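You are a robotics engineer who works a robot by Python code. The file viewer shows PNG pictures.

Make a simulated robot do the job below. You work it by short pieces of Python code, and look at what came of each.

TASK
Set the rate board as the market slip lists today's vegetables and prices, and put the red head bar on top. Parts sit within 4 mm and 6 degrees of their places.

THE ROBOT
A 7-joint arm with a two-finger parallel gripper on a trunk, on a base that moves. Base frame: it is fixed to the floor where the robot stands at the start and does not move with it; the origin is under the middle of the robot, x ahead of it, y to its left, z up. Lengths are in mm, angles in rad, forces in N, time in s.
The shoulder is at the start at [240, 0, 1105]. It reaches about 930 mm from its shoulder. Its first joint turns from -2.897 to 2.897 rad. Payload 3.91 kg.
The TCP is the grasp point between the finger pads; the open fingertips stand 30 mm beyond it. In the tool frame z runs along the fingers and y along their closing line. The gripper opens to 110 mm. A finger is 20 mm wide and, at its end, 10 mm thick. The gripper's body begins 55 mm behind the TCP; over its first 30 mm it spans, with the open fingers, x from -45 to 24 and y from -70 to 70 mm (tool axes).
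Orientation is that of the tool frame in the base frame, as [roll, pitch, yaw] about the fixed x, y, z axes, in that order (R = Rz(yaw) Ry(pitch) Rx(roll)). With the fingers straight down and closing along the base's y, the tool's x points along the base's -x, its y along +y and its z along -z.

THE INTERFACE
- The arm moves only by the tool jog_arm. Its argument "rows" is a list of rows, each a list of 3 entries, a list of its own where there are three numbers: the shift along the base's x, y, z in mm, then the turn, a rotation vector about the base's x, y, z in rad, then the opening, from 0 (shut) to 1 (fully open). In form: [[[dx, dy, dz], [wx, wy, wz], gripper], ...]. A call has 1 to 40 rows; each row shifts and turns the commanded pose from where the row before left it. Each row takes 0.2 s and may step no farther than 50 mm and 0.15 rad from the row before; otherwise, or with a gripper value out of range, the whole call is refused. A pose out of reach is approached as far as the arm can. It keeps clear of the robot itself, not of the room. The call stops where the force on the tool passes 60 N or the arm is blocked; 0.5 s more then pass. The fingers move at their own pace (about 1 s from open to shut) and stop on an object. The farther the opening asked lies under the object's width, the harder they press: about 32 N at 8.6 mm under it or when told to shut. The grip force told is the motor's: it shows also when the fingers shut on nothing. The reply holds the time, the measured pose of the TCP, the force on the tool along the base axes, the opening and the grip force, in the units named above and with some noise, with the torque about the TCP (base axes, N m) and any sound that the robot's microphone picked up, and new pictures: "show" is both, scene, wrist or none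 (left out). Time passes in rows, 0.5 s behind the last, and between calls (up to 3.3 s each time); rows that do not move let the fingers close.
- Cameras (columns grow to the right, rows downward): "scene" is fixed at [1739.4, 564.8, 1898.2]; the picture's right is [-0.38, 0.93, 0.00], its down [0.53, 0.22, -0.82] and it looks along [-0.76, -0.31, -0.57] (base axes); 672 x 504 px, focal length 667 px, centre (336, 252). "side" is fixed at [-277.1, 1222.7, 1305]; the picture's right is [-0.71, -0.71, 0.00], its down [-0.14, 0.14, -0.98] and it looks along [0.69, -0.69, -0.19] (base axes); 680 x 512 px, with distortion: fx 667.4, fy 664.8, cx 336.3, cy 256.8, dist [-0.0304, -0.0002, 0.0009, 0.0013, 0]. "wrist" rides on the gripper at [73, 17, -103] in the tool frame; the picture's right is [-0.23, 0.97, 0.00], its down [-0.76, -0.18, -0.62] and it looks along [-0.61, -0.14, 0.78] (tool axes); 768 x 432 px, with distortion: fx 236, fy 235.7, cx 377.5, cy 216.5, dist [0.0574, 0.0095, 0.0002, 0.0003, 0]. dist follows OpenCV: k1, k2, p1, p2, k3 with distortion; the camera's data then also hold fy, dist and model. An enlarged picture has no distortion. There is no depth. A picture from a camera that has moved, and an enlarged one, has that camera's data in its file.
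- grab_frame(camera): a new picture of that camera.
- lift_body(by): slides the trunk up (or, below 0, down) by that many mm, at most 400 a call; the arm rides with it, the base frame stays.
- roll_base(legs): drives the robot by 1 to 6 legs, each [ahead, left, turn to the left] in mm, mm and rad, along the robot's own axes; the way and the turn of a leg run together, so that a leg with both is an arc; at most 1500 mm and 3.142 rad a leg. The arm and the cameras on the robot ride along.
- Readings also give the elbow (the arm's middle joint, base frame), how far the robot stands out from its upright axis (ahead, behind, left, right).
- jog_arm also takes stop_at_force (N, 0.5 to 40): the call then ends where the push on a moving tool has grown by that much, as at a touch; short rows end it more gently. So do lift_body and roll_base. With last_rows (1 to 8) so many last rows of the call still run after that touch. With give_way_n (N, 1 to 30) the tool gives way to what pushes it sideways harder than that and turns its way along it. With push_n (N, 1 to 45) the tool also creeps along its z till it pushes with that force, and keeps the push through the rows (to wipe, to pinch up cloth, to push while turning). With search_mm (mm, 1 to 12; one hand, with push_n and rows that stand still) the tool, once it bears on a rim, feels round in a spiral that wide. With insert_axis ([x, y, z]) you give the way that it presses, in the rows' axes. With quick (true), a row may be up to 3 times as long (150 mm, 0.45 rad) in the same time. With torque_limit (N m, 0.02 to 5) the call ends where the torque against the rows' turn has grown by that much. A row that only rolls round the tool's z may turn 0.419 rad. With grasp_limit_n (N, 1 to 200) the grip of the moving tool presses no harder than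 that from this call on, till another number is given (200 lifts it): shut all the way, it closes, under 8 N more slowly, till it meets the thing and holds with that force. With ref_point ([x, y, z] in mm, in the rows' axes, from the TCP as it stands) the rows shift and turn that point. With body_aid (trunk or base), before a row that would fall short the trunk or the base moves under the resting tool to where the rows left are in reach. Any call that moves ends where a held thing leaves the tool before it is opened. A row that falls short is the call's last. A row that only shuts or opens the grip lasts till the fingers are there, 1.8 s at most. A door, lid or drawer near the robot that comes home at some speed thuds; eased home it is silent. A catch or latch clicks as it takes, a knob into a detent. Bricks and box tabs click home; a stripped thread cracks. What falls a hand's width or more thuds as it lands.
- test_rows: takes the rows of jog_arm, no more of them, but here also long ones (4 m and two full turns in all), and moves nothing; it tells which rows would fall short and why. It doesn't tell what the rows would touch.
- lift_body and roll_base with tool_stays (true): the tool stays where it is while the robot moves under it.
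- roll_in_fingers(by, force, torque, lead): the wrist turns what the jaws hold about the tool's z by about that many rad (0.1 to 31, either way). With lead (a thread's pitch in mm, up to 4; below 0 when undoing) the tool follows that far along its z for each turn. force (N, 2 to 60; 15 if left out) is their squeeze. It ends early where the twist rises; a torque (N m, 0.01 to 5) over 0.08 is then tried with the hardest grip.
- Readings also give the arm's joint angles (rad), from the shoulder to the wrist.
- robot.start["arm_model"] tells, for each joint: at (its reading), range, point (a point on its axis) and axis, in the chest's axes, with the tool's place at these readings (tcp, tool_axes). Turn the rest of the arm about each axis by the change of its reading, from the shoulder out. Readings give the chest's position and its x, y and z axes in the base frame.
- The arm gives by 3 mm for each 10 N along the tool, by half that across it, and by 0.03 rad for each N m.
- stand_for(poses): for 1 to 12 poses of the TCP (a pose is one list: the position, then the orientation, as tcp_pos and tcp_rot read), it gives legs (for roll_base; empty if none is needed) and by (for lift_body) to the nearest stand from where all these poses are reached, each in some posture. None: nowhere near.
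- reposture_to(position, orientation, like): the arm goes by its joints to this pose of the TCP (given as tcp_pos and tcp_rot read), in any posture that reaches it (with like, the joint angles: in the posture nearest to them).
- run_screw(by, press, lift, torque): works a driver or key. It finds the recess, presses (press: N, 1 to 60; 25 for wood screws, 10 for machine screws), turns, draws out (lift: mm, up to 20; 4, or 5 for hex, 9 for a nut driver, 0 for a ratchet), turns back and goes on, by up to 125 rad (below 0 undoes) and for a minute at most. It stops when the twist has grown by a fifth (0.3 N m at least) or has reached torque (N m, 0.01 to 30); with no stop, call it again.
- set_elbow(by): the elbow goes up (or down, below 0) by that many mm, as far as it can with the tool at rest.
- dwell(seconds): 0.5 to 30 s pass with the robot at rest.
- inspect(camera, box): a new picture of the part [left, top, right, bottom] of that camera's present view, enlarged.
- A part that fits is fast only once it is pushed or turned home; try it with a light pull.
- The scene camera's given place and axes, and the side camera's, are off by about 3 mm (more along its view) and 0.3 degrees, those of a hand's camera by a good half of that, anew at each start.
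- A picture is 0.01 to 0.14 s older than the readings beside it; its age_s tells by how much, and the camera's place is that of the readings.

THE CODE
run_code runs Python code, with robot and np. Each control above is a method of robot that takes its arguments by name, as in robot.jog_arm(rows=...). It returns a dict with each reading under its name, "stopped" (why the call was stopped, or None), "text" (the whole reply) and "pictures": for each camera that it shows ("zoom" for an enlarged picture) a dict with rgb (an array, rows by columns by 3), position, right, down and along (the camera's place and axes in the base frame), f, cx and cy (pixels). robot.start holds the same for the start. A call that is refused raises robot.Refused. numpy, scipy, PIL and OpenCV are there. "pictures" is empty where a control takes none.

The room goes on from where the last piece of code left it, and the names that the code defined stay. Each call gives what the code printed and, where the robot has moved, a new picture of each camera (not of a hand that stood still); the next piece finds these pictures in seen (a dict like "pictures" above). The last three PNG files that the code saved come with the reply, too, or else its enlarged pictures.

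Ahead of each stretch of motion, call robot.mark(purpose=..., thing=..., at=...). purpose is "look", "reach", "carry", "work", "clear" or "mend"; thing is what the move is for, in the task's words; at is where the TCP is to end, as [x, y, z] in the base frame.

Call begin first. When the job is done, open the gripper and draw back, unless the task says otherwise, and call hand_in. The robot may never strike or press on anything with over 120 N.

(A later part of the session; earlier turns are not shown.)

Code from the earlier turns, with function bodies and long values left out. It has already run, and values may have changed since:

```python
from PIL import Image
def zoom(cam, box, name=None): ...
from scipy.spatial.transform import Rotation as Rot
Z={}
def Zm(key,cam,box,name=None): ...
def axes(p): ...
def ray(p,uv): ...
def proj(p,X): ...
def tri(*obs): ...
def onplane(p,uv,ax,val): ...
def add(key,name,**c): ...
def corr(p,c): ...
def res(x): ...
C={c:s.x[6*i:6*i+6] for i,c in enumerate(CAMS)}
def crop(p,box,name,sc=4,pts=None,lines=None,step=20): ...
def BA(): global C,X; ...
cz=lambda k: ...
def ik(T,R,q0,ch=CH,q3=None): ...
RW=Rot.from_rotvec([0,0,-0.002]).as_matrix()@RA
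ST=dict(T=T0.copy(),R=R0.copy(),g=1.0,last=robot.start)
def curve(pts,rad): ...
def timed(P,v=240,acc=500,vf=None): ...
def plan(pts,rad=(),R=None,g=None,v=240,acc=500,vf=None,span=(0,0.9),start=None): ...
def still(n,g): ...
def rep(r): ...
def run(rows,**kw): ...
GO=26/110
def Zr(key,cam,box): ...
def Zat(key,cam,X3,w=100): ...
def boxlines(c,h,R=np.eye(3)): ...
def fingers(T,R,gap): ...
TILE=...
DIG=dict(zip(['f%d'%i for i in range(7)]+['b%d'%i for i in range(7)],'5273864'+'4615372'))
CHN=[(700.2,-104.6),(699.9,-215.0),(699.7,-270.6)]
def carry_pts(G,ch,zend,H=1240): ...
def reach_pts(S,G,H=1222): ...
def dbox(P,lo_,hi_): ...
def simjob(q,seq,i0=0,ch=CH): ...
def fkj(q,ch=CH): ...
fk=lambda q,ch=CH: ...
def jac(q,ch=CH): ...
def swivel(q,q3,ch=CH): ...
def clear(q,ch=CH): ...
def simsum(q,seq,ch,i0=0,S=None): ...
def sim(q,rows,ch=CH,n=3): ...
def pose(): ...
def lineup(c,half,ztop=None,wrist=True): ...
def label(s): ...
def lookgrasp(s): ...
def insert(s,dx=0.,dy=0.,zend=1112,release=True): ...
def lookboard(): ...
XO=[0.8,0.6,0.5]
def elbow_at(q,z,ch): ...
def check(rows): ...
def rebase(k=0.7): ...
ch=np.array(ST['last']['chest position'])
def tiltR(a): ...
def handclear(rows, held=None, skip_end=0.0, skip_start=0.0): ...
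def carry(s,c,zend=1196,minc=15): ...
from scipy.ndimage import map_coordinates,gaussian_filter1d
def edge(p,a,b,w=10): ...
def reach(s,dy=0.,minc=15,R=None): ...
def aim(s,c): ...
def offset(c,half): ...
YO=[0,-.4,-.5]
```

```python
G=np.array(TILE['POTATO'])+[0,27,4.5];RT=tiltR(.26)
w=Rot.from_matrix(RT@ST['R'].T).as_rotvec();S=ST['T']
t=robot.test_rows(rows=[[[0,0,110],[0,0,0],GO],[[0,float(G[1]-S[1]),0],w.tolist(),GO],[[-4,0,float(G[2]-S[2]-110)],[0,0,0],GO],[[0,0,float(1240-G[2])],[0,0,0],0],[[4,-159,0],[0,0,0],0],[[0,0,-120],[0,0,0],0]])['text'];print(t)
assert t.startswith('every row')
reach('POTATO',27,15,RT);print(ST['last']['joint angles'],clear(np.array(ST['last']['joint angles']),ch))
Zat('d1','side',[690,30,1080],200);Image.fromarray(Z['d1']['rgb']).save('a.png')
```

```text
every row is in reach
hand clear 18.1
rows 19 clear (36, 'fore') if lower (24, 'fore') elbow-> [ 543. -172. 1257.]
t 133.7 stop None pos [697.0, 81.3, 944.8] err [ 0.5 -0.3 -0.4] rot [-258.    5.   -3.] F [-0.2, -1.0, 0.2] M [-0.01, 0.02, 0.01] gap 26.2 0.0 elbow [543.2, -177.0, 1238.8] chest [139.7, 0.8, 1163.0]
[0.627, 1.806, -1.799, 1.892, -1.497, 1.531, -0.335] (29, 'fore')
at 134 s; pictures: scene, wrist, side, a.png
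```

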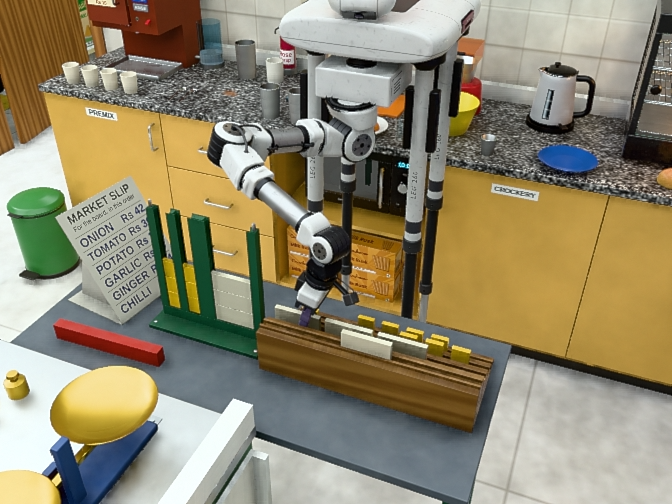

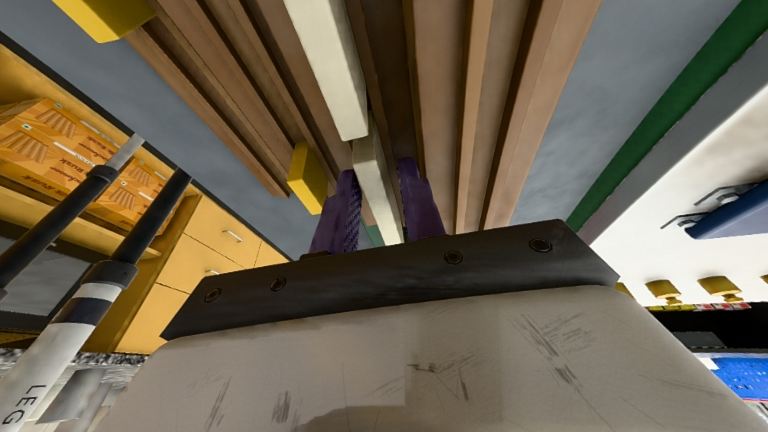

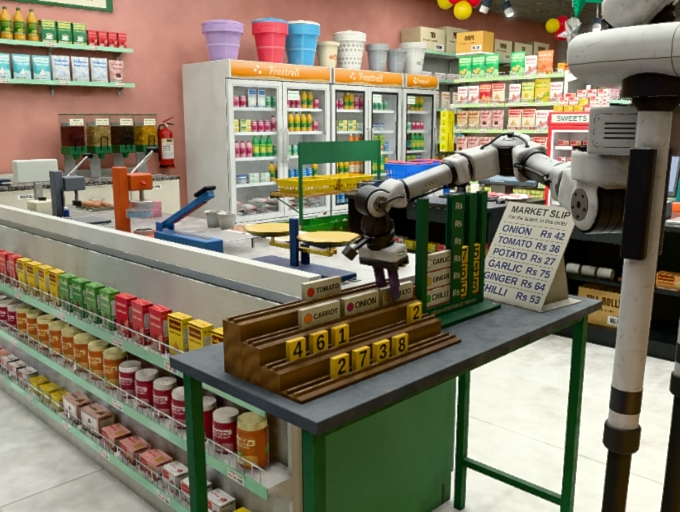

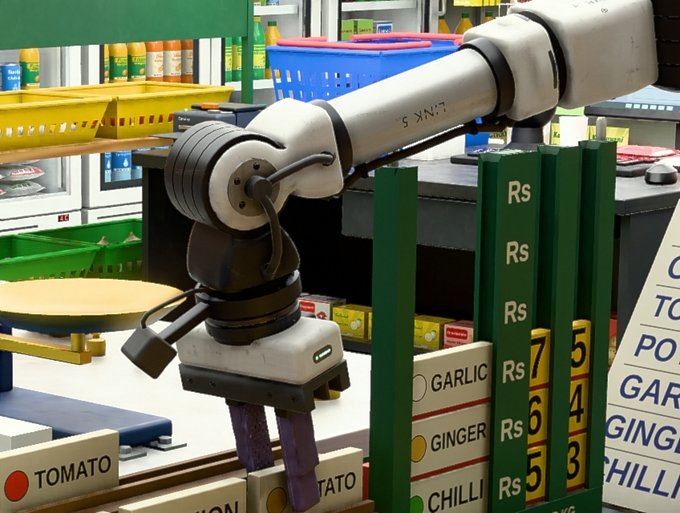

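```python
def carry(s,c,zend=1196,minc=15,H=1238):
    robot.mark(purpose='reach',thing=label(s),at=ST['T'].tolist())
    r=run(still(1,0));assert 9.5<r['finger_gap']<13 and not r['stopped']
    T,R=pose();dy=T[1]-TILE[s][1];ST['dy']=dy;ST['dz']=T[2]-TILE[s][2]
    half=20 if s in DIG else 55
    held=(np.array([[x,y,z] for x in(-6,6) for y in np.linspace(-half,half,23) for z in(0,-45)])+TILE[s]-T)@R
    tgt=(CHN[c][0]+XO[c],CHN[c][1]+dy+YO[c]);G=ST['T'];vf=lambda q,u,L:(130 if u<25 else 240) if L-u>70 else 130
    if TILE[s][1]-half<110:
        pts=[(G[0],G[1],H),(tgt[0],tgt[1],H),(tgt[0],tgt[1],zend)];l=np.linalg.norm(np.array(pts[1])-pts[0])
        for k in(1,.85,.7,.55,.4):
            rows=plan(pts,[(k*min(230,H-G[2]-60),k*min(l-52,170)),(50,26)],vf=vf)
            if handclear(rows,held,skip_end=30)>19:break
    else: pts,rad=carry_pts(G,tgt,zend);rows=plan(pts,rad,vf=vf)
    hc=handclear(rows,held,skip_end=3);h2=handclear(rows,held,skip_end=30);print('hand clear',hc,h2)
    assert check(rows)>minc and hc>5 and h2>15
    robot.mark(purpose='carry',thing=label(s),at=[tgt[0],tgt[1],ST.get('zrel',1112)])
    r=run(rows);assert not r['stopped'];print('tile off',np.round([r['tcp_pos'][0]-CHN[c][0],r['tcp_pos'][1]-dy-CHN[c][1]],1))
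ST['zrel']=1121
carry('POTATO',0);print(ST['last']['joint angles']);d=aim('POTATO',0)
```

```text
t 134.5 stop None pos [696.9, 81.3, 944.8] err [ 0.4 -0.3 -0.4] rot [-258.    5.   -3.] F [-0.4, -0.3, 0.2] M [0.02, 0.01, 0.03] gap 11.0 32.3 elbow [543.2, -177.0, 1238.8] chest [139.7, 0.8, 1163.0]
hand clear 17.3 22.8
rows 14 clear (34, 'fore') if lower (171, 'fore') elbow-> [ 430. -255. 1334.]
t 137.7 stop None pos [700.8, -78.8, 1196.7] err [-0.2 -0.9  0.7] rot [-257.    3.   -2.] F [0.7, 0.1, 0.2] M [0.0, 0.02, 0.02] gap 11.0 32.2 elbow [430.9, -256.2, 1330.7] chest [139.7, 0.8, 1163.0]
tile off [ 0.6 -0.9]
[1.044, 2.04, -1.339, 1.744, -1.253, 1.878, -0.819]
seen offset [ 0.36 -1.38] width diff px [-1.75, -0.5]
at 138 s; pictures: scene, wrist, side, a.png, b.png
```

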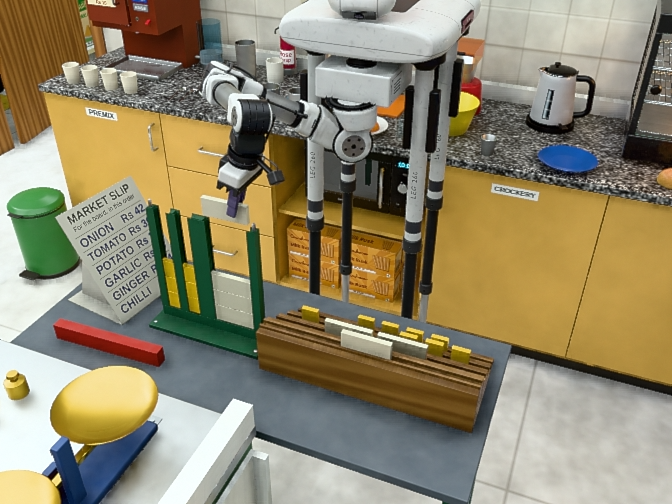

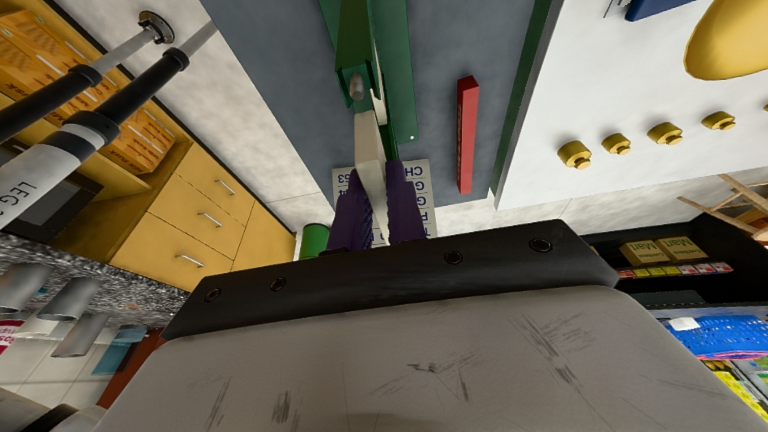

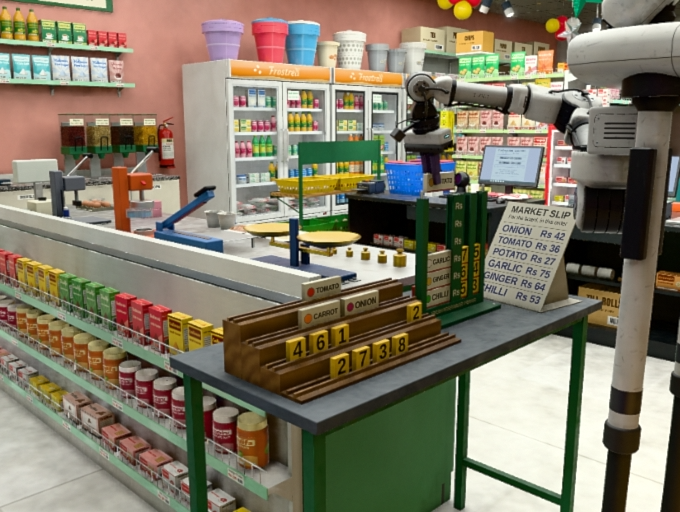

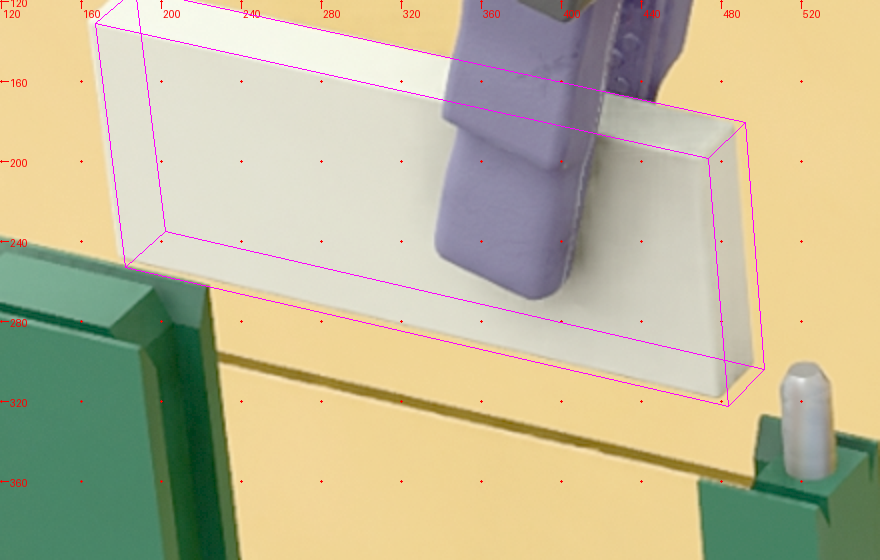

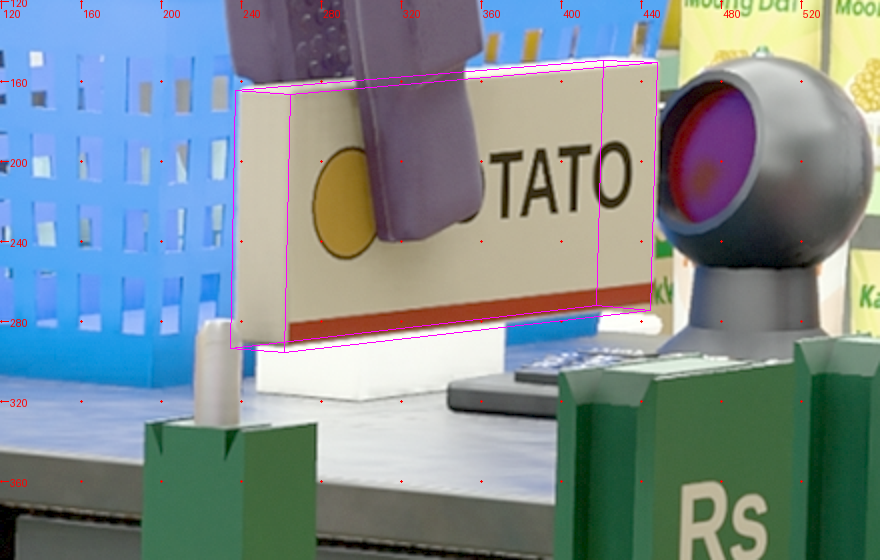

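```python
insert('POTATO',*d,1121);rebase();ST['zrel']=1112
reach('b6',0,15,RW);carry('b6',1);insert('b6',*aim('b6',1),1112);lookboard();rebase()
```

```text
t 141.1 stop None pos [701.2, -76.6, 1120.0] err [ 0.2 -0.3 -1. ] rot [-258.    3.   -2.] F [-0.1, -0.2, 0.1] M [-0.06, 0.02, 0.0] gap 11.0 32.1 elbow [439.2, -272.8, 1301.8] chest [139.8, 0.8, 1163.0]
t 141.9 stop None pos [700.5, -76.4, 1120.4] err [-0.5 -0.1 -0.6] rot [-258.    3.   -2.] F [0.0, -0.6, -0.6] M [-0.05, -0.01, 0.03] gap 25.9 0.0 elbow [439.2, -272.8, 1301.8] chest [139.7, 0.8, 1163.0]
heard None
hand clear 27.4
rows 16 clear (43, 'fore') if lower (43, 'fore') elbow-> [ 490. -258. 1198.]
t 145.7 stop None pos [639.4, 59.9, 911.4] err [0.8 0.4 0.2] rot [ 1.  1. -2.] F [-0.2, -1.2, 0.6] M [0.0, -0.02, 0.0] gap 25.9 0.1 elbow [488.5, -257.1, 1196.6] chest [139.6, 0.7, 1163.0]
t 146.5 stop None pos [639.1, 60.3, 911.2] err [0.5 0.8 0. ] rot [ 3.  1. -2.] F [-1.4, 0.0, -0.4] M [-0.01, 0.07, 0.03] gap 11.4 31.6 elbow [488.1, -260.5, 1197.2] chest [139.6, 0.8, 1163.0]
hand clear 30.6 30.6
rows 16 clear (43, 'fore') if lower (164, 'fore') elbow-> [ 376. -314. 1277.]
t 150.1 stop None pos [700.3, -216.6, 1196.7] err [-0.2 -2.   0.7] rot [ 1.  1. -2.] F [-0.3, -0.2, 0.0] M [-0.03, -0.03, 0.03] gap 11.3 32.1 elbow [368.5, -312.1, 1291.5] chest [139.7, 0.8, 1162.6]
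tile off [ 0.4 -2.4]
seen offset [0.49 0.18] width diff px [-0.75, -0.75]
t 153.8 stop None pos [702.4, -215.3, 1112.7] err [ 2.  -0.7  0.7] rot [ 1.  1. -2.] F [-0.9, 0.1, -0.5] M [-0.01, 0.01, 0.02] gap 11.3 31.7 elbow [361.7, -326.0, 1251.5] chest [139.8, 0.8, 1162.5]
t 154.6 stop None pos [702.4, -215.3, 1112.7] err [ 2.  -0.7  0.7] rot [ 1.  1. -2.] F [-0.1, -0.6, 0.2] M [-0.03, 0.03, 0.02] gap 26.2 0.1 elbow [361.7, -326.0, 1251.5] chest [139.7, 0.8, 1162.5]
heard None
at 155 s; pictures: scene, wrist, side, a.png, b.png, c.png
```

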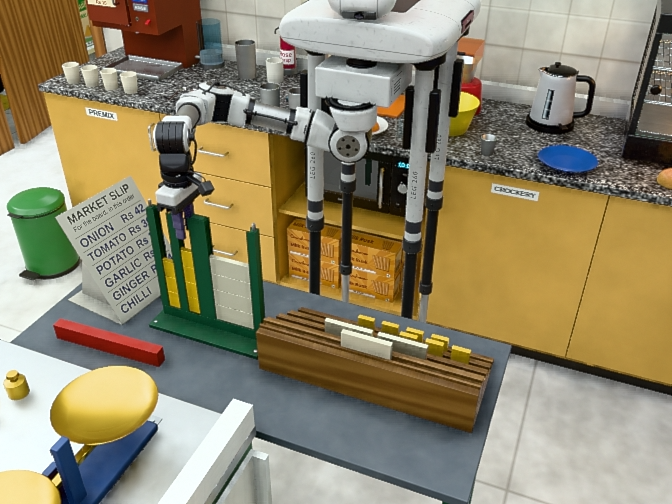

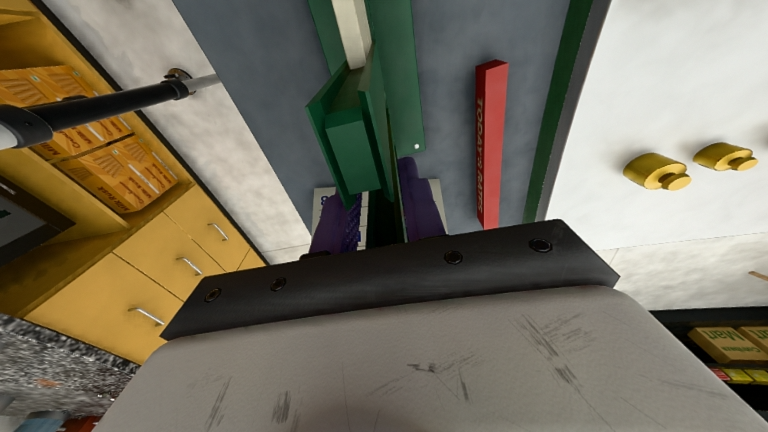

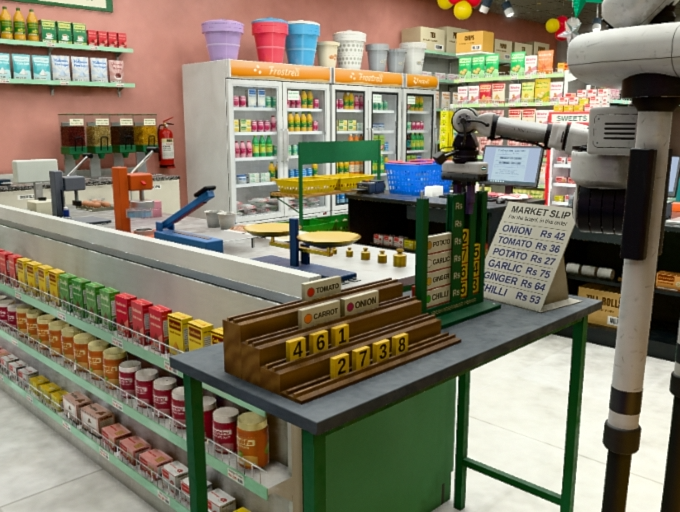

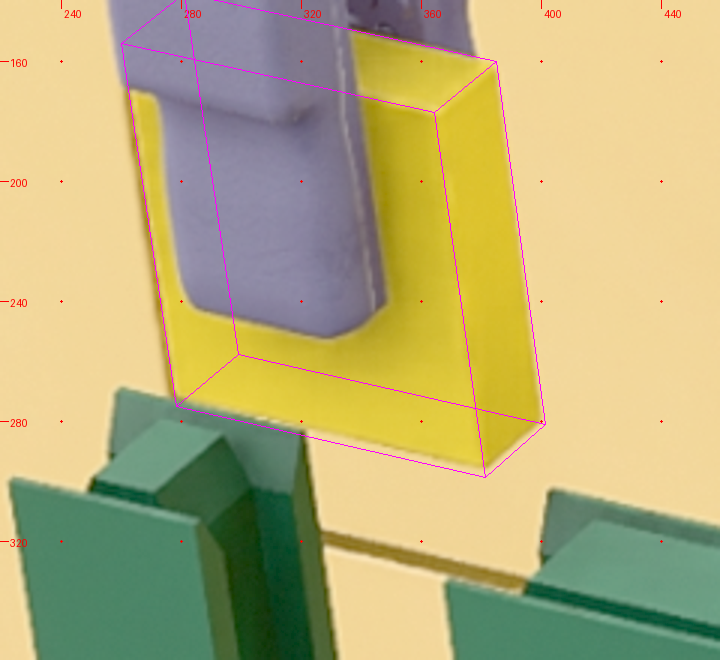

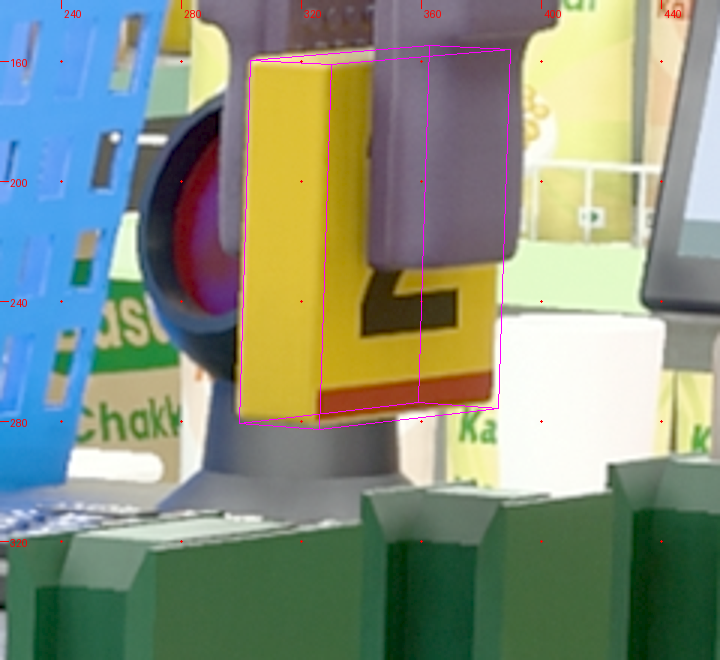

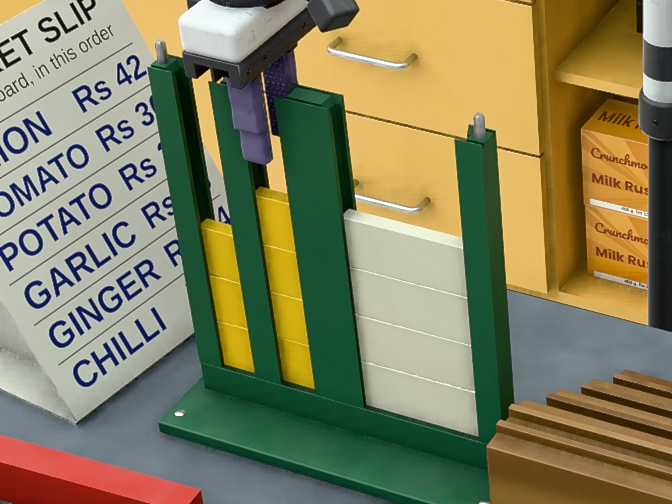

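```python
def do(s,c,z=1112,dy=0.):
    ST['zrel']=z;reach(s,dy);print(clear(np.array(ST['last']['joint angles']),ch));carry(s,c);insert(s,*aim(s,c),z);rebase(.5)
do('f2',2);do('TOMATO',0,1105);lookboard()
```

```text
hand clear 24.6
rows 22 clear (57, 'elbow') if lower (30, 'elbow') elbow-> [ 593.  -32. 1230.]
t 159.4 stop None pos [581.2, 299.6, 875.4] err [ 0.2  0.9 -1.8] rot [ 1.  1. -2.] F [0.3, 1.2, -0.7] M [-0.02, 0.01, -0.02] gap 26.2 0.1 elbow [598.7, -45.8, 1188.3] chest [140.2, -0.5, 1162.7]
(33, 'elbow')
t 160.2 stop None pos [581.3, 299.4, 875.5] err [ 0.3  0.7 -1.7] rot [ 1.  1. -2.] F [-0.5, 0.2, 0.7] M [-0.01, 0.0, 0.01] gap 11.1 32.2 elbow [598.7, -45.8, 1188.3] chest [140.2, -0.5, 1162.7]
hand clear 22.1 41.2
rows 21 clear (35, 'elbow') if lower (159, 'fore') elbow-> [ 372. -324. 1258.]
t 164.8 stop None pos [699.2, -269.7, 1193.9] err [-1.   0.7 -2.1] rot [ 1.  1. -2.] F [0.2, 0.0, -0.2] M [0.0, -0.01, 0.02] gap 11.0 32.1 elbow [360.3, -320.6, 1279.8] chest [140.1, -0.5, 1162.7]
tile off [-0.5  0.2]
seen offset [-0.51  3.  ] width diff px [-0.75, -1.5]
t 168.8 stop None pos [700.4, -273.9, 1112.3] err [-0.7 -0.7  0.3] rot [ 1.  1. -2.] F [-0.2, 0.7, -0.1] M [0.01, 0.03, -0.01] gap 11.0 31.8 elbow [347.8, -330.9, 1256.2] chest [139.9, -0.4, 1163.5]
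t 169.6 stop None pos [700.4, -274.0, 1112.2] err [-0.7 -0.8  0.2] rot [ 1.  1. -2.] F [-0.2, 0.0, 0.0] M [0.02, -0.01, 0.01] gap 26.1 0.1 elbow [347.8, -330.9, 1256.2] chest [139.9, -0.4, 1163.5]
heard None
hand clear 16.3
rows 21 clear (60, 'fore') if lower (32, 'fore') elbow-> [ 585.  -76. 1243.]
t 174.1 stop None pos [753.9, 239.3, 979.3] err [-1.   0.4  0.1] rot [ 1.  3. -2.] F [-0.1, -0.1, -0.7] M [-0.02, 0.0, 0.02] gap 26.1 0.0 elbow [585.9, -76.3, 1226.3] chest [139.9, -0.4, 1163.4]
(50, 'fore')
t 175.3 stop None pos [753.8, 239.3, 979.6] err [-1.1  0.4  0.4] rot [ 1.  3. -2.] F [0.6, 0.1, 0.3] M [0.01, 0.02, -0.04] gap 11.2 32.3 elbow [585.9, -76.3, 1226.3] chest [139.9, -0.4, 1163.4]
hand clear 17.4 32.9
rows 15 clear (55, 'fore') if lower (168, 'fore') elbow-> [ 407. -290. 1302.]
t 178.7 stop None pos [699.9, -103.2, 1195.9] err [-1.1  1.  -0.1] rot [ 1.  1. -4.] F [0.1, -0.2, -0.7] M [0.02, 0.01, 0.01] gap 11.2 31.5 elbow [405.9, -289.8, 1301.8] chest [140.0, -0.4, 1163.4]
tile off [-0.3  1. ]
seen offset [-0.62  1.73] width diff px [-1.0, -0.5]
t 182.8 stop None pos [699.7, -104.3, 1104.5] err [-2.3  1.4 -0.5] rot [ 1.  3. -2.] F [-0.2, -0.8, -1.1] M [-0.01, 0.0, 0.01] gap 11.2 32.3 elbow [404.6, -306.4, 1255.4] chest [139.9, -0.4, 1163.3]
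t 183.6 stop None pos [699.7, -104.3, 1104.5] err [-2.3  1.4 -0.5] rot [ 1.  3. -4.] F [0.0, 0.2, -0.1] M [0.04, -0.03, -0.01] gap 26.3 0.0 elbow [404.6, -306.4, 1255.4] chest [139.9, -0.4, 1163.4]
heard None
at 184 s; pictures: scene, wrist, side, a.png, b.png, c.png
```

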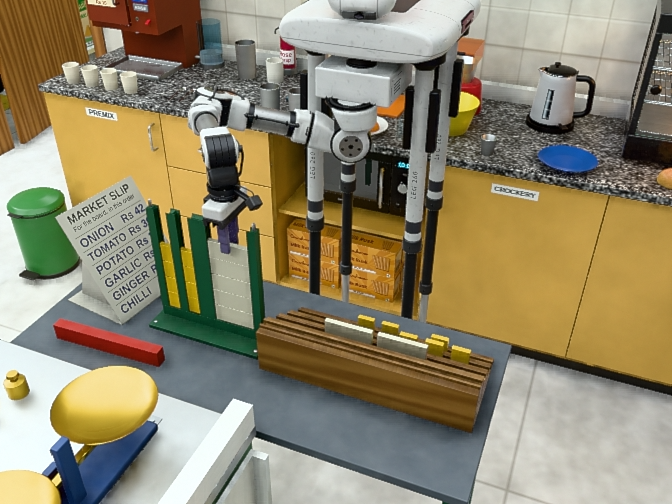

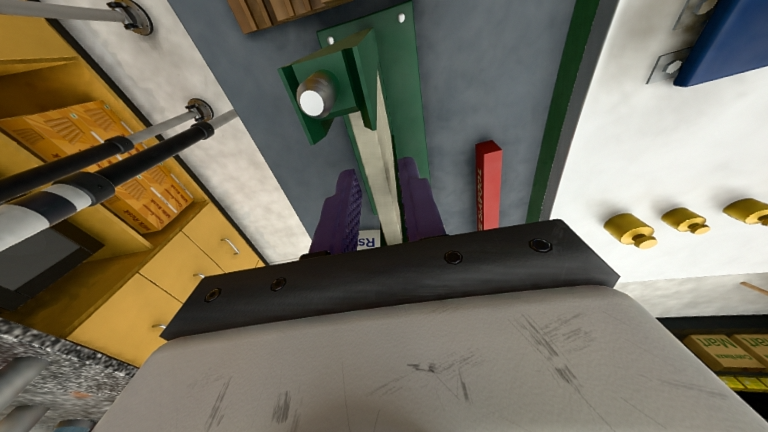

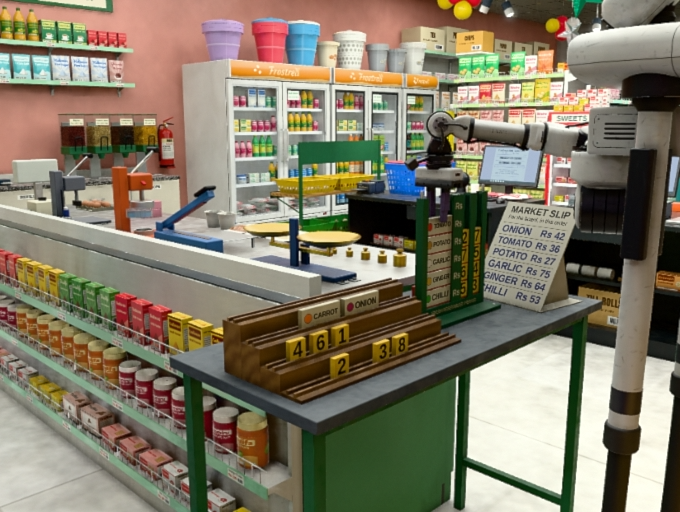

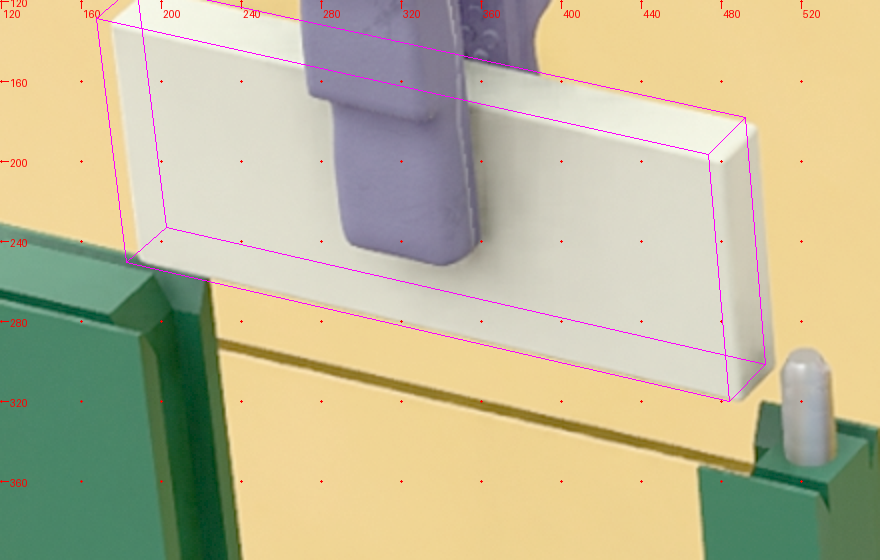

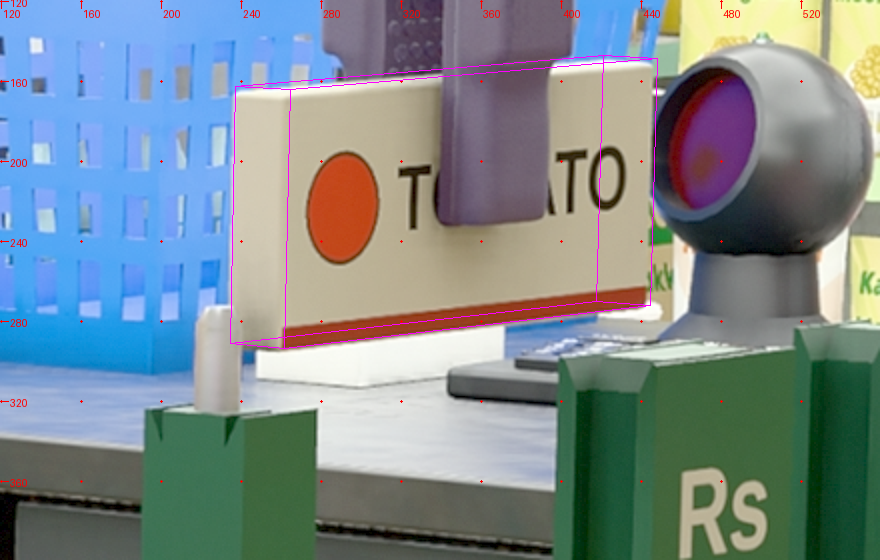

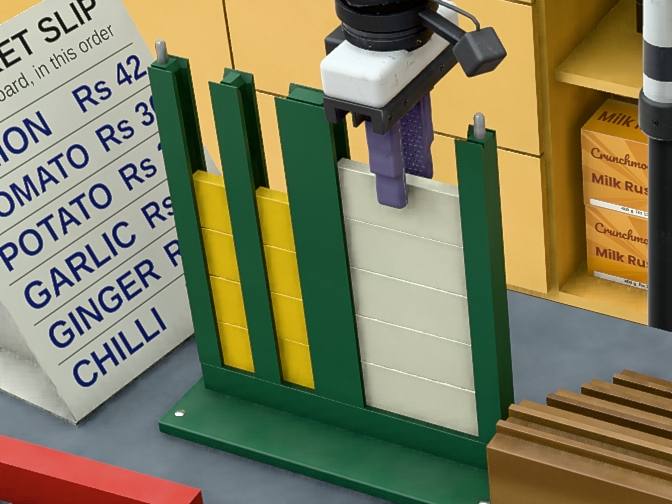

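```python
YO=[0,-1.0,-1.6]
do('f3',1,1110);do('b1',2,1112);lookboard()
p=cz('s1');Zat('d2','side',[700,-170,1060],110);Image.fromarray(Z['d2']['rgb']).save('b.png')
Zat('s2','scene',[700,-150,1100],100);crop(cz('s2'),(0,0,672,504),'a.png',1,lines=[proj(cz('s2'),[[706,-60,z],[706,-150,z]]) for z in(1085,1040)],step=80)
```

```text
hand clear 17.5
rows 19 clear (58, 'elbow') if lower (41, 'elbow') elbow-> [ 584.  -96. 1219.]
t 187.8 stop None pos [581.0, 237.1, 876.7] err [ 0.1 -1.8 -0.5] rot [ 1.  1. -2.] F [0.2, -0.6, 0.2] M [0.0, 0.02, 0.02] gap 26.3 0.1 elbow [581.5, -104.8, 1201.5] chest [139.5, 0.9, 1162.5]
(49, 'elbow')
t 188.6 stop None pos [581.0, 236.9, 876.4] err [ 0.1 -2.  -0.8] rot [ 1.  1. -2.] F [0.9, 0.2, 0.5] M [-0.02, -0.02, 0.0] gap 10.8 32.3 elbow [581.5, -104.8, 1201.5] chest [139.5, 0.8, 1162.4]
hand clear 37.5 39.4
rows 19 clear (52, 'elbow') if lower (161, 'fore') elbow-> [ 378. -316. 1268.]
t 192.8 stop None pos [701.0, -217.5, 1195.5] err [ 0.5  0.5 -0.5] rot [ 0.  1. -2.] F [-0.2, 0.3, -0.7] M [0.0, -0.01, -0.01] gap 10.7 31.8 elbow [371.1, -315.3, 1283.5] chest [139.2, -0.7, 1162.0]
tile off [ 1.1 -0.5]
seen offset [0.99 0.02] width diff px [-0.75, 0.0]
t 196.8 stop None pos [700.0, -217.3, 1110.9] err [0.1 0.5 0.9] rot [ 1.  3. -4.] F [-0.4, 0.5, -0.5] M [0.0, -0.01, -0.01] gap 10.7 32.5 elbow [362.4, -327.8, 1257.2] chest [139.9, 0.6, 1165.0]
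t 197.5 stop None pos [700.0, -217.3, 1110.9] err [0.1 0.5 0.9] rot [ 1.  3. -4.] F [-0.4, -0.4, -0.5] M [0.01, 0.01, -0.04] gap 26.1 0.1 elbow [362.4, -327.8, 1257.2] chest [139.9, 0.6, 1165.0]
heard None
hand clear 24.3
rows 22 clear (66, 'elbow') if lower (34, 'elbow') elbow-> [ 595.   18. 1231.]
t 202.3 stop None pos [641.9, 357.9, 911.4] err [ 2.8 -0.6  0.2] rot [ 0.  3. -4.] F [0.0, 0.2, -0.3] M [0.02, -0.01, 0.03] gap 26.1 0.1 elbow [599.5, 7.9, 1200.3] chest [139.1, 0.4, 1163.2]
(43, 'elbow')
t 203.1 stop None pos [640.0, 358.9, 910.1] err [ 0.9  0.4 -1.1] rot [ 0.  5. -1.] F [-3.6, -0.1, 0.7] M [0.0, 0.12, 0.02] gap 11.2 32.0 elbow [596.9, 5.7, 1198.9] chest [139.0, 0.4, 1163.2]
hand clear 15.9 37.3
rows 21 clear (46, 'elbow') if lower (162, 'fore') elbow-> [ 369. -321. 1265.]
t 207.7 stop None pos [703.1, -272.2, 1195.5] err [ 2.9 -0.4 -0.5] rot [-1. -1. -2.] F [-0.2, 0.0, 0.0] M [-0.02, 0.0, -0.04] gap 11.2 32.3 elbow [359.8, -315.5, 1292.9] chest [139.2, 0.4, 1163.5]
tile off [ 3.4 -2. ]
seen offset [2.4  0.72] width diff px [-0.75, -1.75]
t 211.5 stop None pos [699.9, -272.4, 1112.6] err [ 1.7 -0.1  0.6] rot [1. 1. 2.] F [4.1, 1.7, 0.4] M [0.0, -0.09, 0.02] gap 11.1 31.7 elbow [349.0, -331.8, 1253.7] chest [139.3, 0.5, 1163.4]
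t 212.8 stop None pos [699.9, -272.6, 1112.2] err [ 1.7 -0.3  0.2] rot [ 1. -2. -2.] F [0.9, -0.1, -0.3] M [0.01, 0.01, -0.03] gap 26.1 0.0 elbow [348.4, -332.7, 1249.9] chest [139.1, 0.4, 1163.4]
heard None
at 213 s; pictures: scene, wrist, side, c.png, b.png, a.png
```

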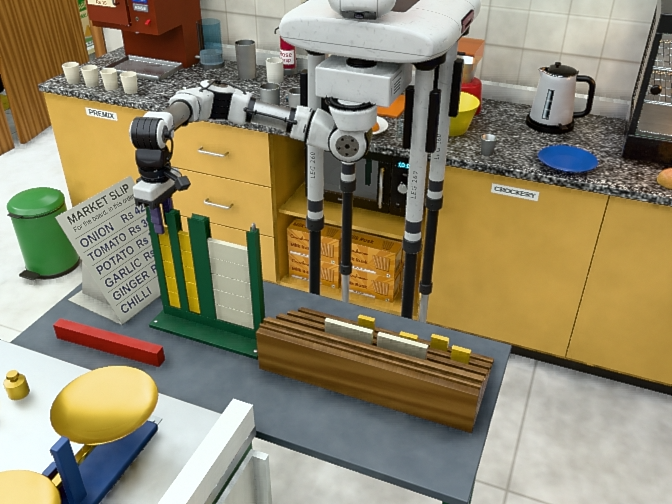

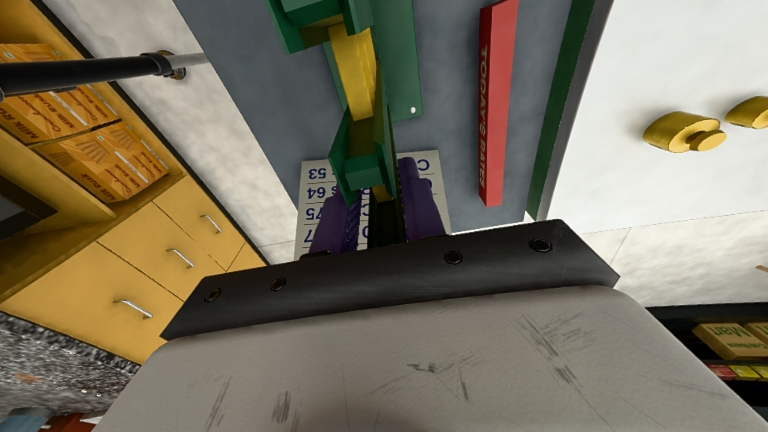

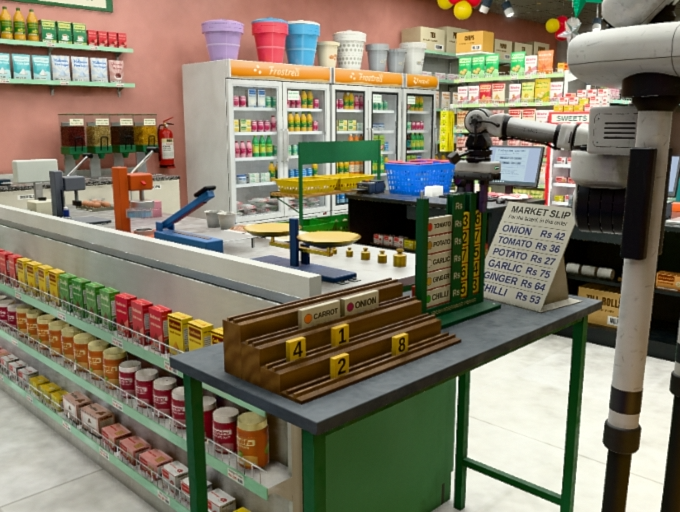

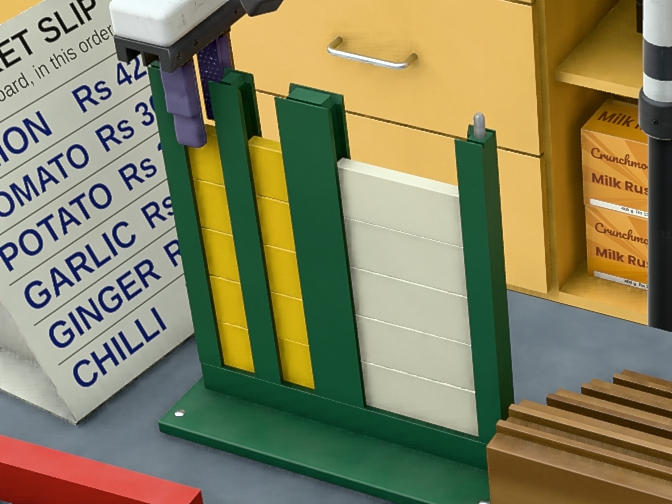

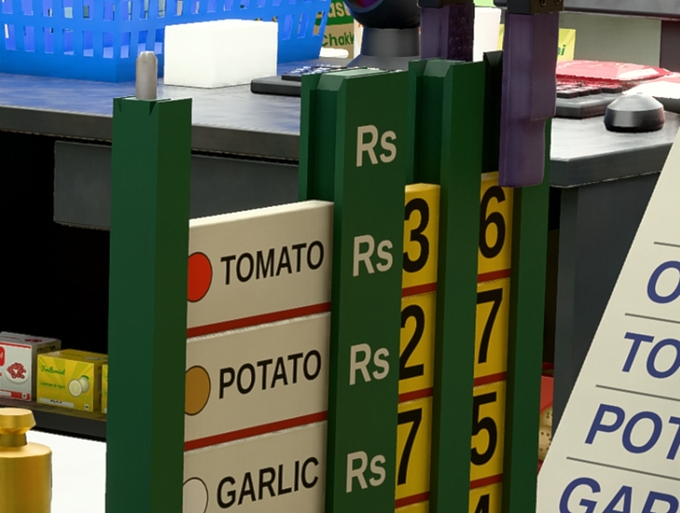

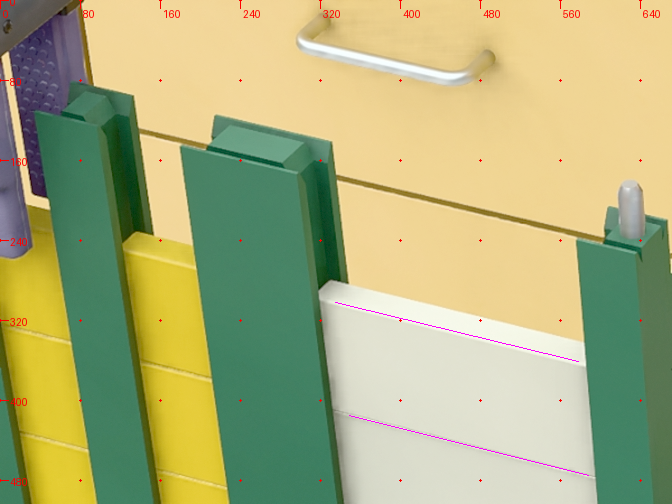

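```python
rebase(.5);YO=[0,-1.6,-1.8]
do('ONION',0,1137);do('b0',1,1137);do('f1',2,1137);lookboard()
```

```text
hand clear 18.9
rows 20 clear (44, 'fore') if lower (31, 'fore') elbow-> [ 561. -146. 1239.]
t 217.1 stop None pos [694.8, 176.9, 942.3] err [-2.  -0.7 -2.9] rot [ 1. -2. -2.] F [-0.2, 0.2, -0.4] M [0.0, -0.02, 0.01] gap 26.1 0.1 elbow [561.0, -148.2, 1222.7] chest [139.1, 0.4, 1163.5]
(37, 'fore')
t 217.9 stop None pos [694.6, 177.5, 941.6] err [-2.2 -0.1 -3.6] rot [ 1. -3. -2.] F [1.9, 1.0, 0.3] M [-0.05, -0.08, 0.03] gap 11.3 32.0 elbow [563.3, -151.2, 1220.7] chest [139.2, 0.4, 1163.5]
hand clear 17.1 30.6
rows 14 clear (43, 'fore') if lower (167, 'fore') elbow-> [ 406. -291. 1298.]
t 221.1 stop None pos [700.6, -105.3, 1194.7] err [-0.4 -0.6 -1.3] rot [-1. -2. -2.] F [1.0, 0.4, 0.0] M [-0.01, 0.03, 0.01] gap 11.3 32.1 elbow [410.6, -295.3, 1287.6] chest [139.1, 0.4, 1163.5]
tile off [ 0.4 -0.6]
seen offset [ 0.06 -0.37] width diff px [-1.25, -1.0]
t 223.9 stop None pos [700.7, -104.9, 1136.7] err [-0.6 -0.8 -0.3] rot [ 1.  1. -2.] F [1.2, -0.6, -0.1] M [-0.01, 0.01, 0.05] gap 11.3 31.9 elbow [407.0, -302.6, 1260.4] chest [139.1, 0.4, 1163.5]
t 224.6 stop None pos [700.6, -104.9, 1136.6] err [-0.7 -0.8 -0.4] rot [ 1. -2. -2.] F [0.0, -0.1, -0.8] M [0.0, 0.0, 0.01] gap 26.1 0.1 elbow [407.0, -302.6, 1260.4] chest [139.1, 0.4, 1163.5]
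heard None
hand clear 23.1
rows 21 clear (84, 'elbow') if lower (68, 'elbow') elbow-> [ 592.   70. 1201.]
t 229.1 stop None pos [638.6, 419.4, 911.7] err [-0.6  1.1  0.5] rot [-1.  1. -2.] F [0.8, 0.1, 0.5] M [0.01, -0.02, 0.02] gap 26.1 0.0 elbow [590.6, 68.2, 1191.0] chest [139.1, 0.4, 1163.7]
(77, 'elbow')
t 229.9 stop None pos [638.8, 418.9, 912.2] err [-0.4  0.6  1. ] rot [-1.  1. -2.] F [0.4, 0.0, -0.4] M [-0.02, 0.02, 0.0] gap 11.1 31.8 elbow [595.0, 68.1, 1188.0] chest [139.1, 0.4, 1163.7]
hand clear 30.2 35.0
rows 21 clear (79, 'elbow') if lower (159, 'fore') elbow-> [ 383. -317. 1263.]
t 234.6 stop None pos [701.1, -214.9, 1194.1] err [ 0.6  1.1 -1.9] rot [-1. -2. -2.] F [-0.2, -0.4, 0.2] M [0.03, 0.02, -0.04] gap 11.0 32.0 elbow [369.6, -314.2, 1288.6] chest [140.7, 0.5, 1162.5]
tile off [ 1.2 -0.5]
seen offset [ 0.53 -0.37] width diff px [-0.75, -0.75]
t 237.4 stop None pos [699.8, -215.9, 1137.2] err [-0.6 -0.5  0.2] rot [ 1.  1. -2.] F [-0.3, 0.6, -0.1] M [0.02, 0.0, 0.01] gap 11.0 31.7 elbow [367.6, -325.9, 1263.2] chest [140.7, 0.6, 1162.5]
t 238.2 stop None pos [699.7, -216.0, 1137.1] err [-0.7 -0.6  0.1] rot [ 1.  1. -2.] F [0.8, 0.4, -1.0] M [0.01, 0.01, 0.0] gap 25.6 0.1 elbow [367.6, -325.9, 1263.2] chest [140.7, 0.5, 1162.5]
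heard None
hand clear 17.7
rows 22 clear (61, 'elbow') if lower (32, 'elbow') elbow-> [ 597.   25. 1218.]
t 243.0 stop None pos [584.4, 358.4, 877.9] err [ 3.3 -0.1  0.7] rot [-1. -2. -2.] F [-0.2, 0.3, 0.3] M [0.01, -0.03, -0.02] gap 25.6 0.0 elbow [601.0, 9.7, 1188.6] chest [140.1, 0.1, 1162.9]
(39, 'elbow')
t 243.8 stop None pos [581.3, 358.3, 875.6] err [ 0.2 -0.2 -1.6] rot [0. 8. 0.] F [-4.6, 0.0, -0.6] M [0.03, 0.15, 0.04] gap 11.2 32.1 elbow [601.2, 10.9, 1185.1] chest [140.0, 0.1, 1162.9]
hand clear 21.3 40.0
rows 22 clear (40, 'elbow') if lower (158, 'fore') elbow-> [ 373. -322. 1259.]
t 248.6 stop None pos [701.9, -273.5, 1194.5] err [ 1.7 -0.9 -1.5] rot [ 1.  1. -2.] F [1.3, 0.3, 0.8] M [0.01, 0.0, -0.02] gap 11.2 31.6 elbow [360.4, -318.9, 1282.1] chest [140.1, 0.1, 1162.8]
tile off [ 2.2 -2.7]
seen offset [1.29 0.35] width diff px [-0.75, -1.75]
t 251.3 stop None pos [700.0, -271.1, 1136.5] err [ 0.7  1.6 -0.5] rot [ 1.  3. -4.] F [-0.4, 1.4, -0.3] M [-0.01, 0.0, -0.02] gap 11.1 32.5 elbow [349.1, -327.7, 1270.2] chest [140.2, 0.1, 1163.0]
t 252.2 stop None pos [700.0, -271.1, 1136.6] err [ 0.7  1.6 -0.4] rot [ 1.  1. -4.] F [-0.6, -0.1, 0.6] M [-0.03, 0.02, 0.0] gap 26.2 0.2 elbow [349.1, -327.7, 1270.2] chest [140.1, 0.1, 1163.0]
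heard None
at 252 s; pictures: scene, wrist, side, a.png, b.png, c.png
```

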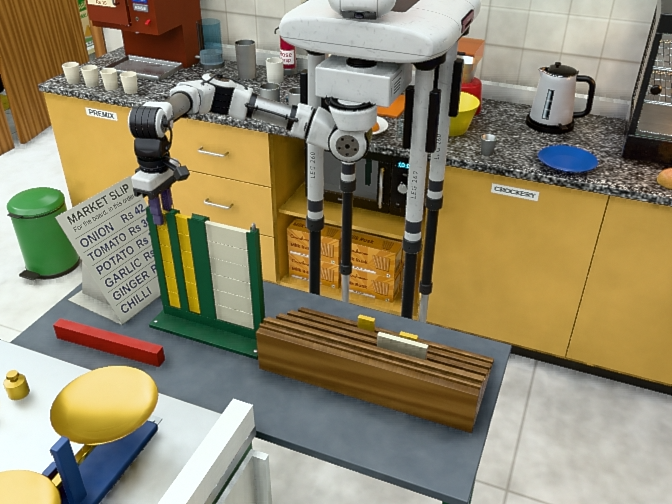

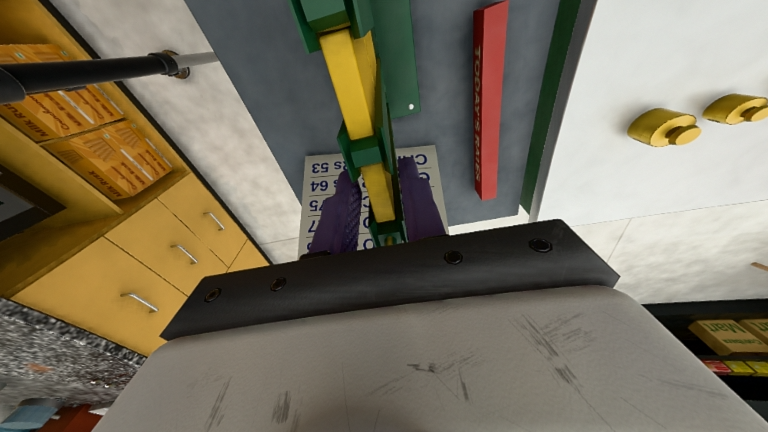

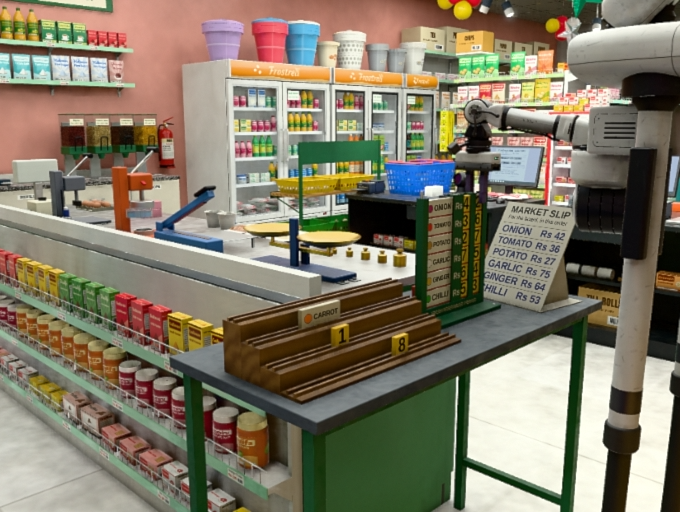

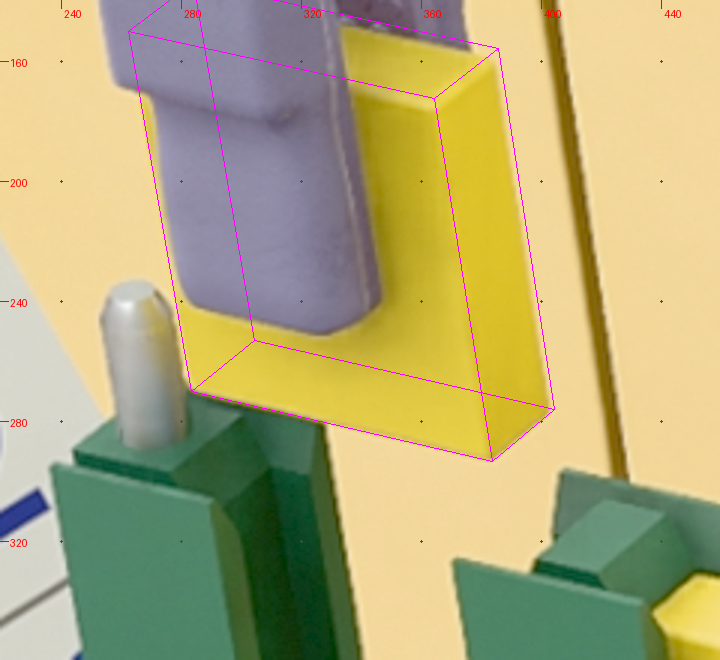

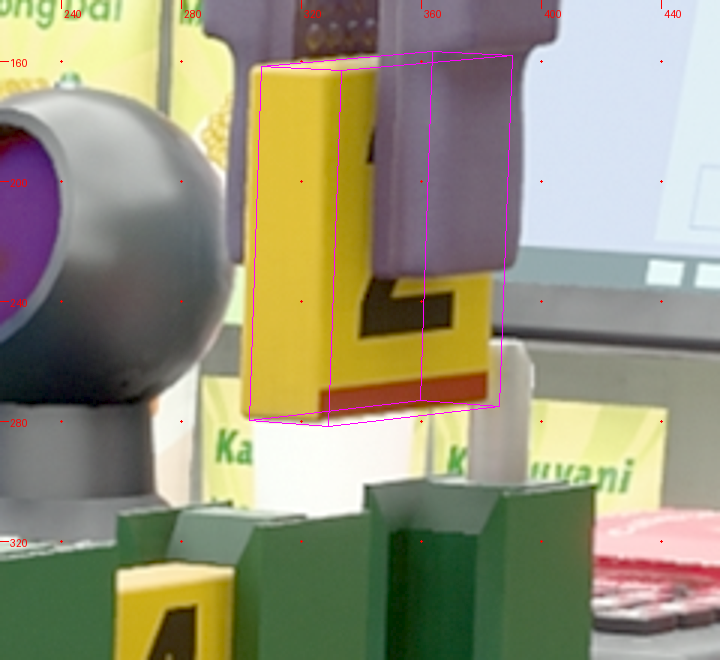

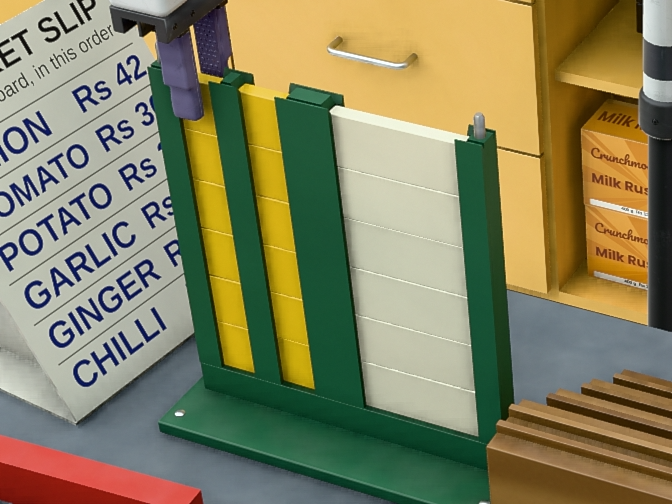

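```python
Image.fromarray(Z['wb3']['rgb']).save('a.png')
Zm('s_all','scene',[0,150,400,450],'b.png');Zm('d_all','side',[400,180,680,512],'c.png')
sc=corr(seen['scene'],C['scene']);sd=corr(seen['side'],C['side'])
print('table corners',onplane(sc,(511,346),2,820),onplane(sc,(11,341),2,820),onplane(sd,(601,300),2,820),onplane(sd,(318,421),2,820),onplane(sd,(171,358),2,820))
print('bin',onplane(sc,(50,275),2,0),onplane(sc,(37,203),2,420))
print('slip top',tri((sc,(56,217)),(sd,(508,202))),tri((sc,(131,176)),(sd,(576,208))))
print('slip foot',onplane(sd,(539,312),2,820),onplane(sd,(581,301),2,820),onplane(sc,(69,300),2,820),onplane(sc,(122,324),2,820))
print('cupboard foot',onplane(sc,(560,362),2,0),onplane(sc,(670,390),2,0))
```

```text
table corners [487.596 511.388 820.   ] [ 924.629 -595.572  820.   ] [ 487.407 -595.619  820.   ] [483.179 508.282 820.   ] [932.87 515.53 820.  ]
bin [ -127.173 -1654.647     0.   ] [ -111.863 -1587.135   420.   ]
slip top (array([ 757.946, -529.085, 1085.234]), [1.81, 1.81]) (array([ 527.894, -488.541, 1088.982]), [0.75, 0.75])
slip foot [ 551.559 -359.903  820.   ] [ 523.108 -545.797  820.   ] [ 746.772 -574.539  820.   ] [ 772.911 -389.99   820.   ]
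cupboard foot [-444.744  672.159    0.   ] [-447.689 1086.05     0.   ]
at 252 s; pictures: a.png, b.png, c.png
```

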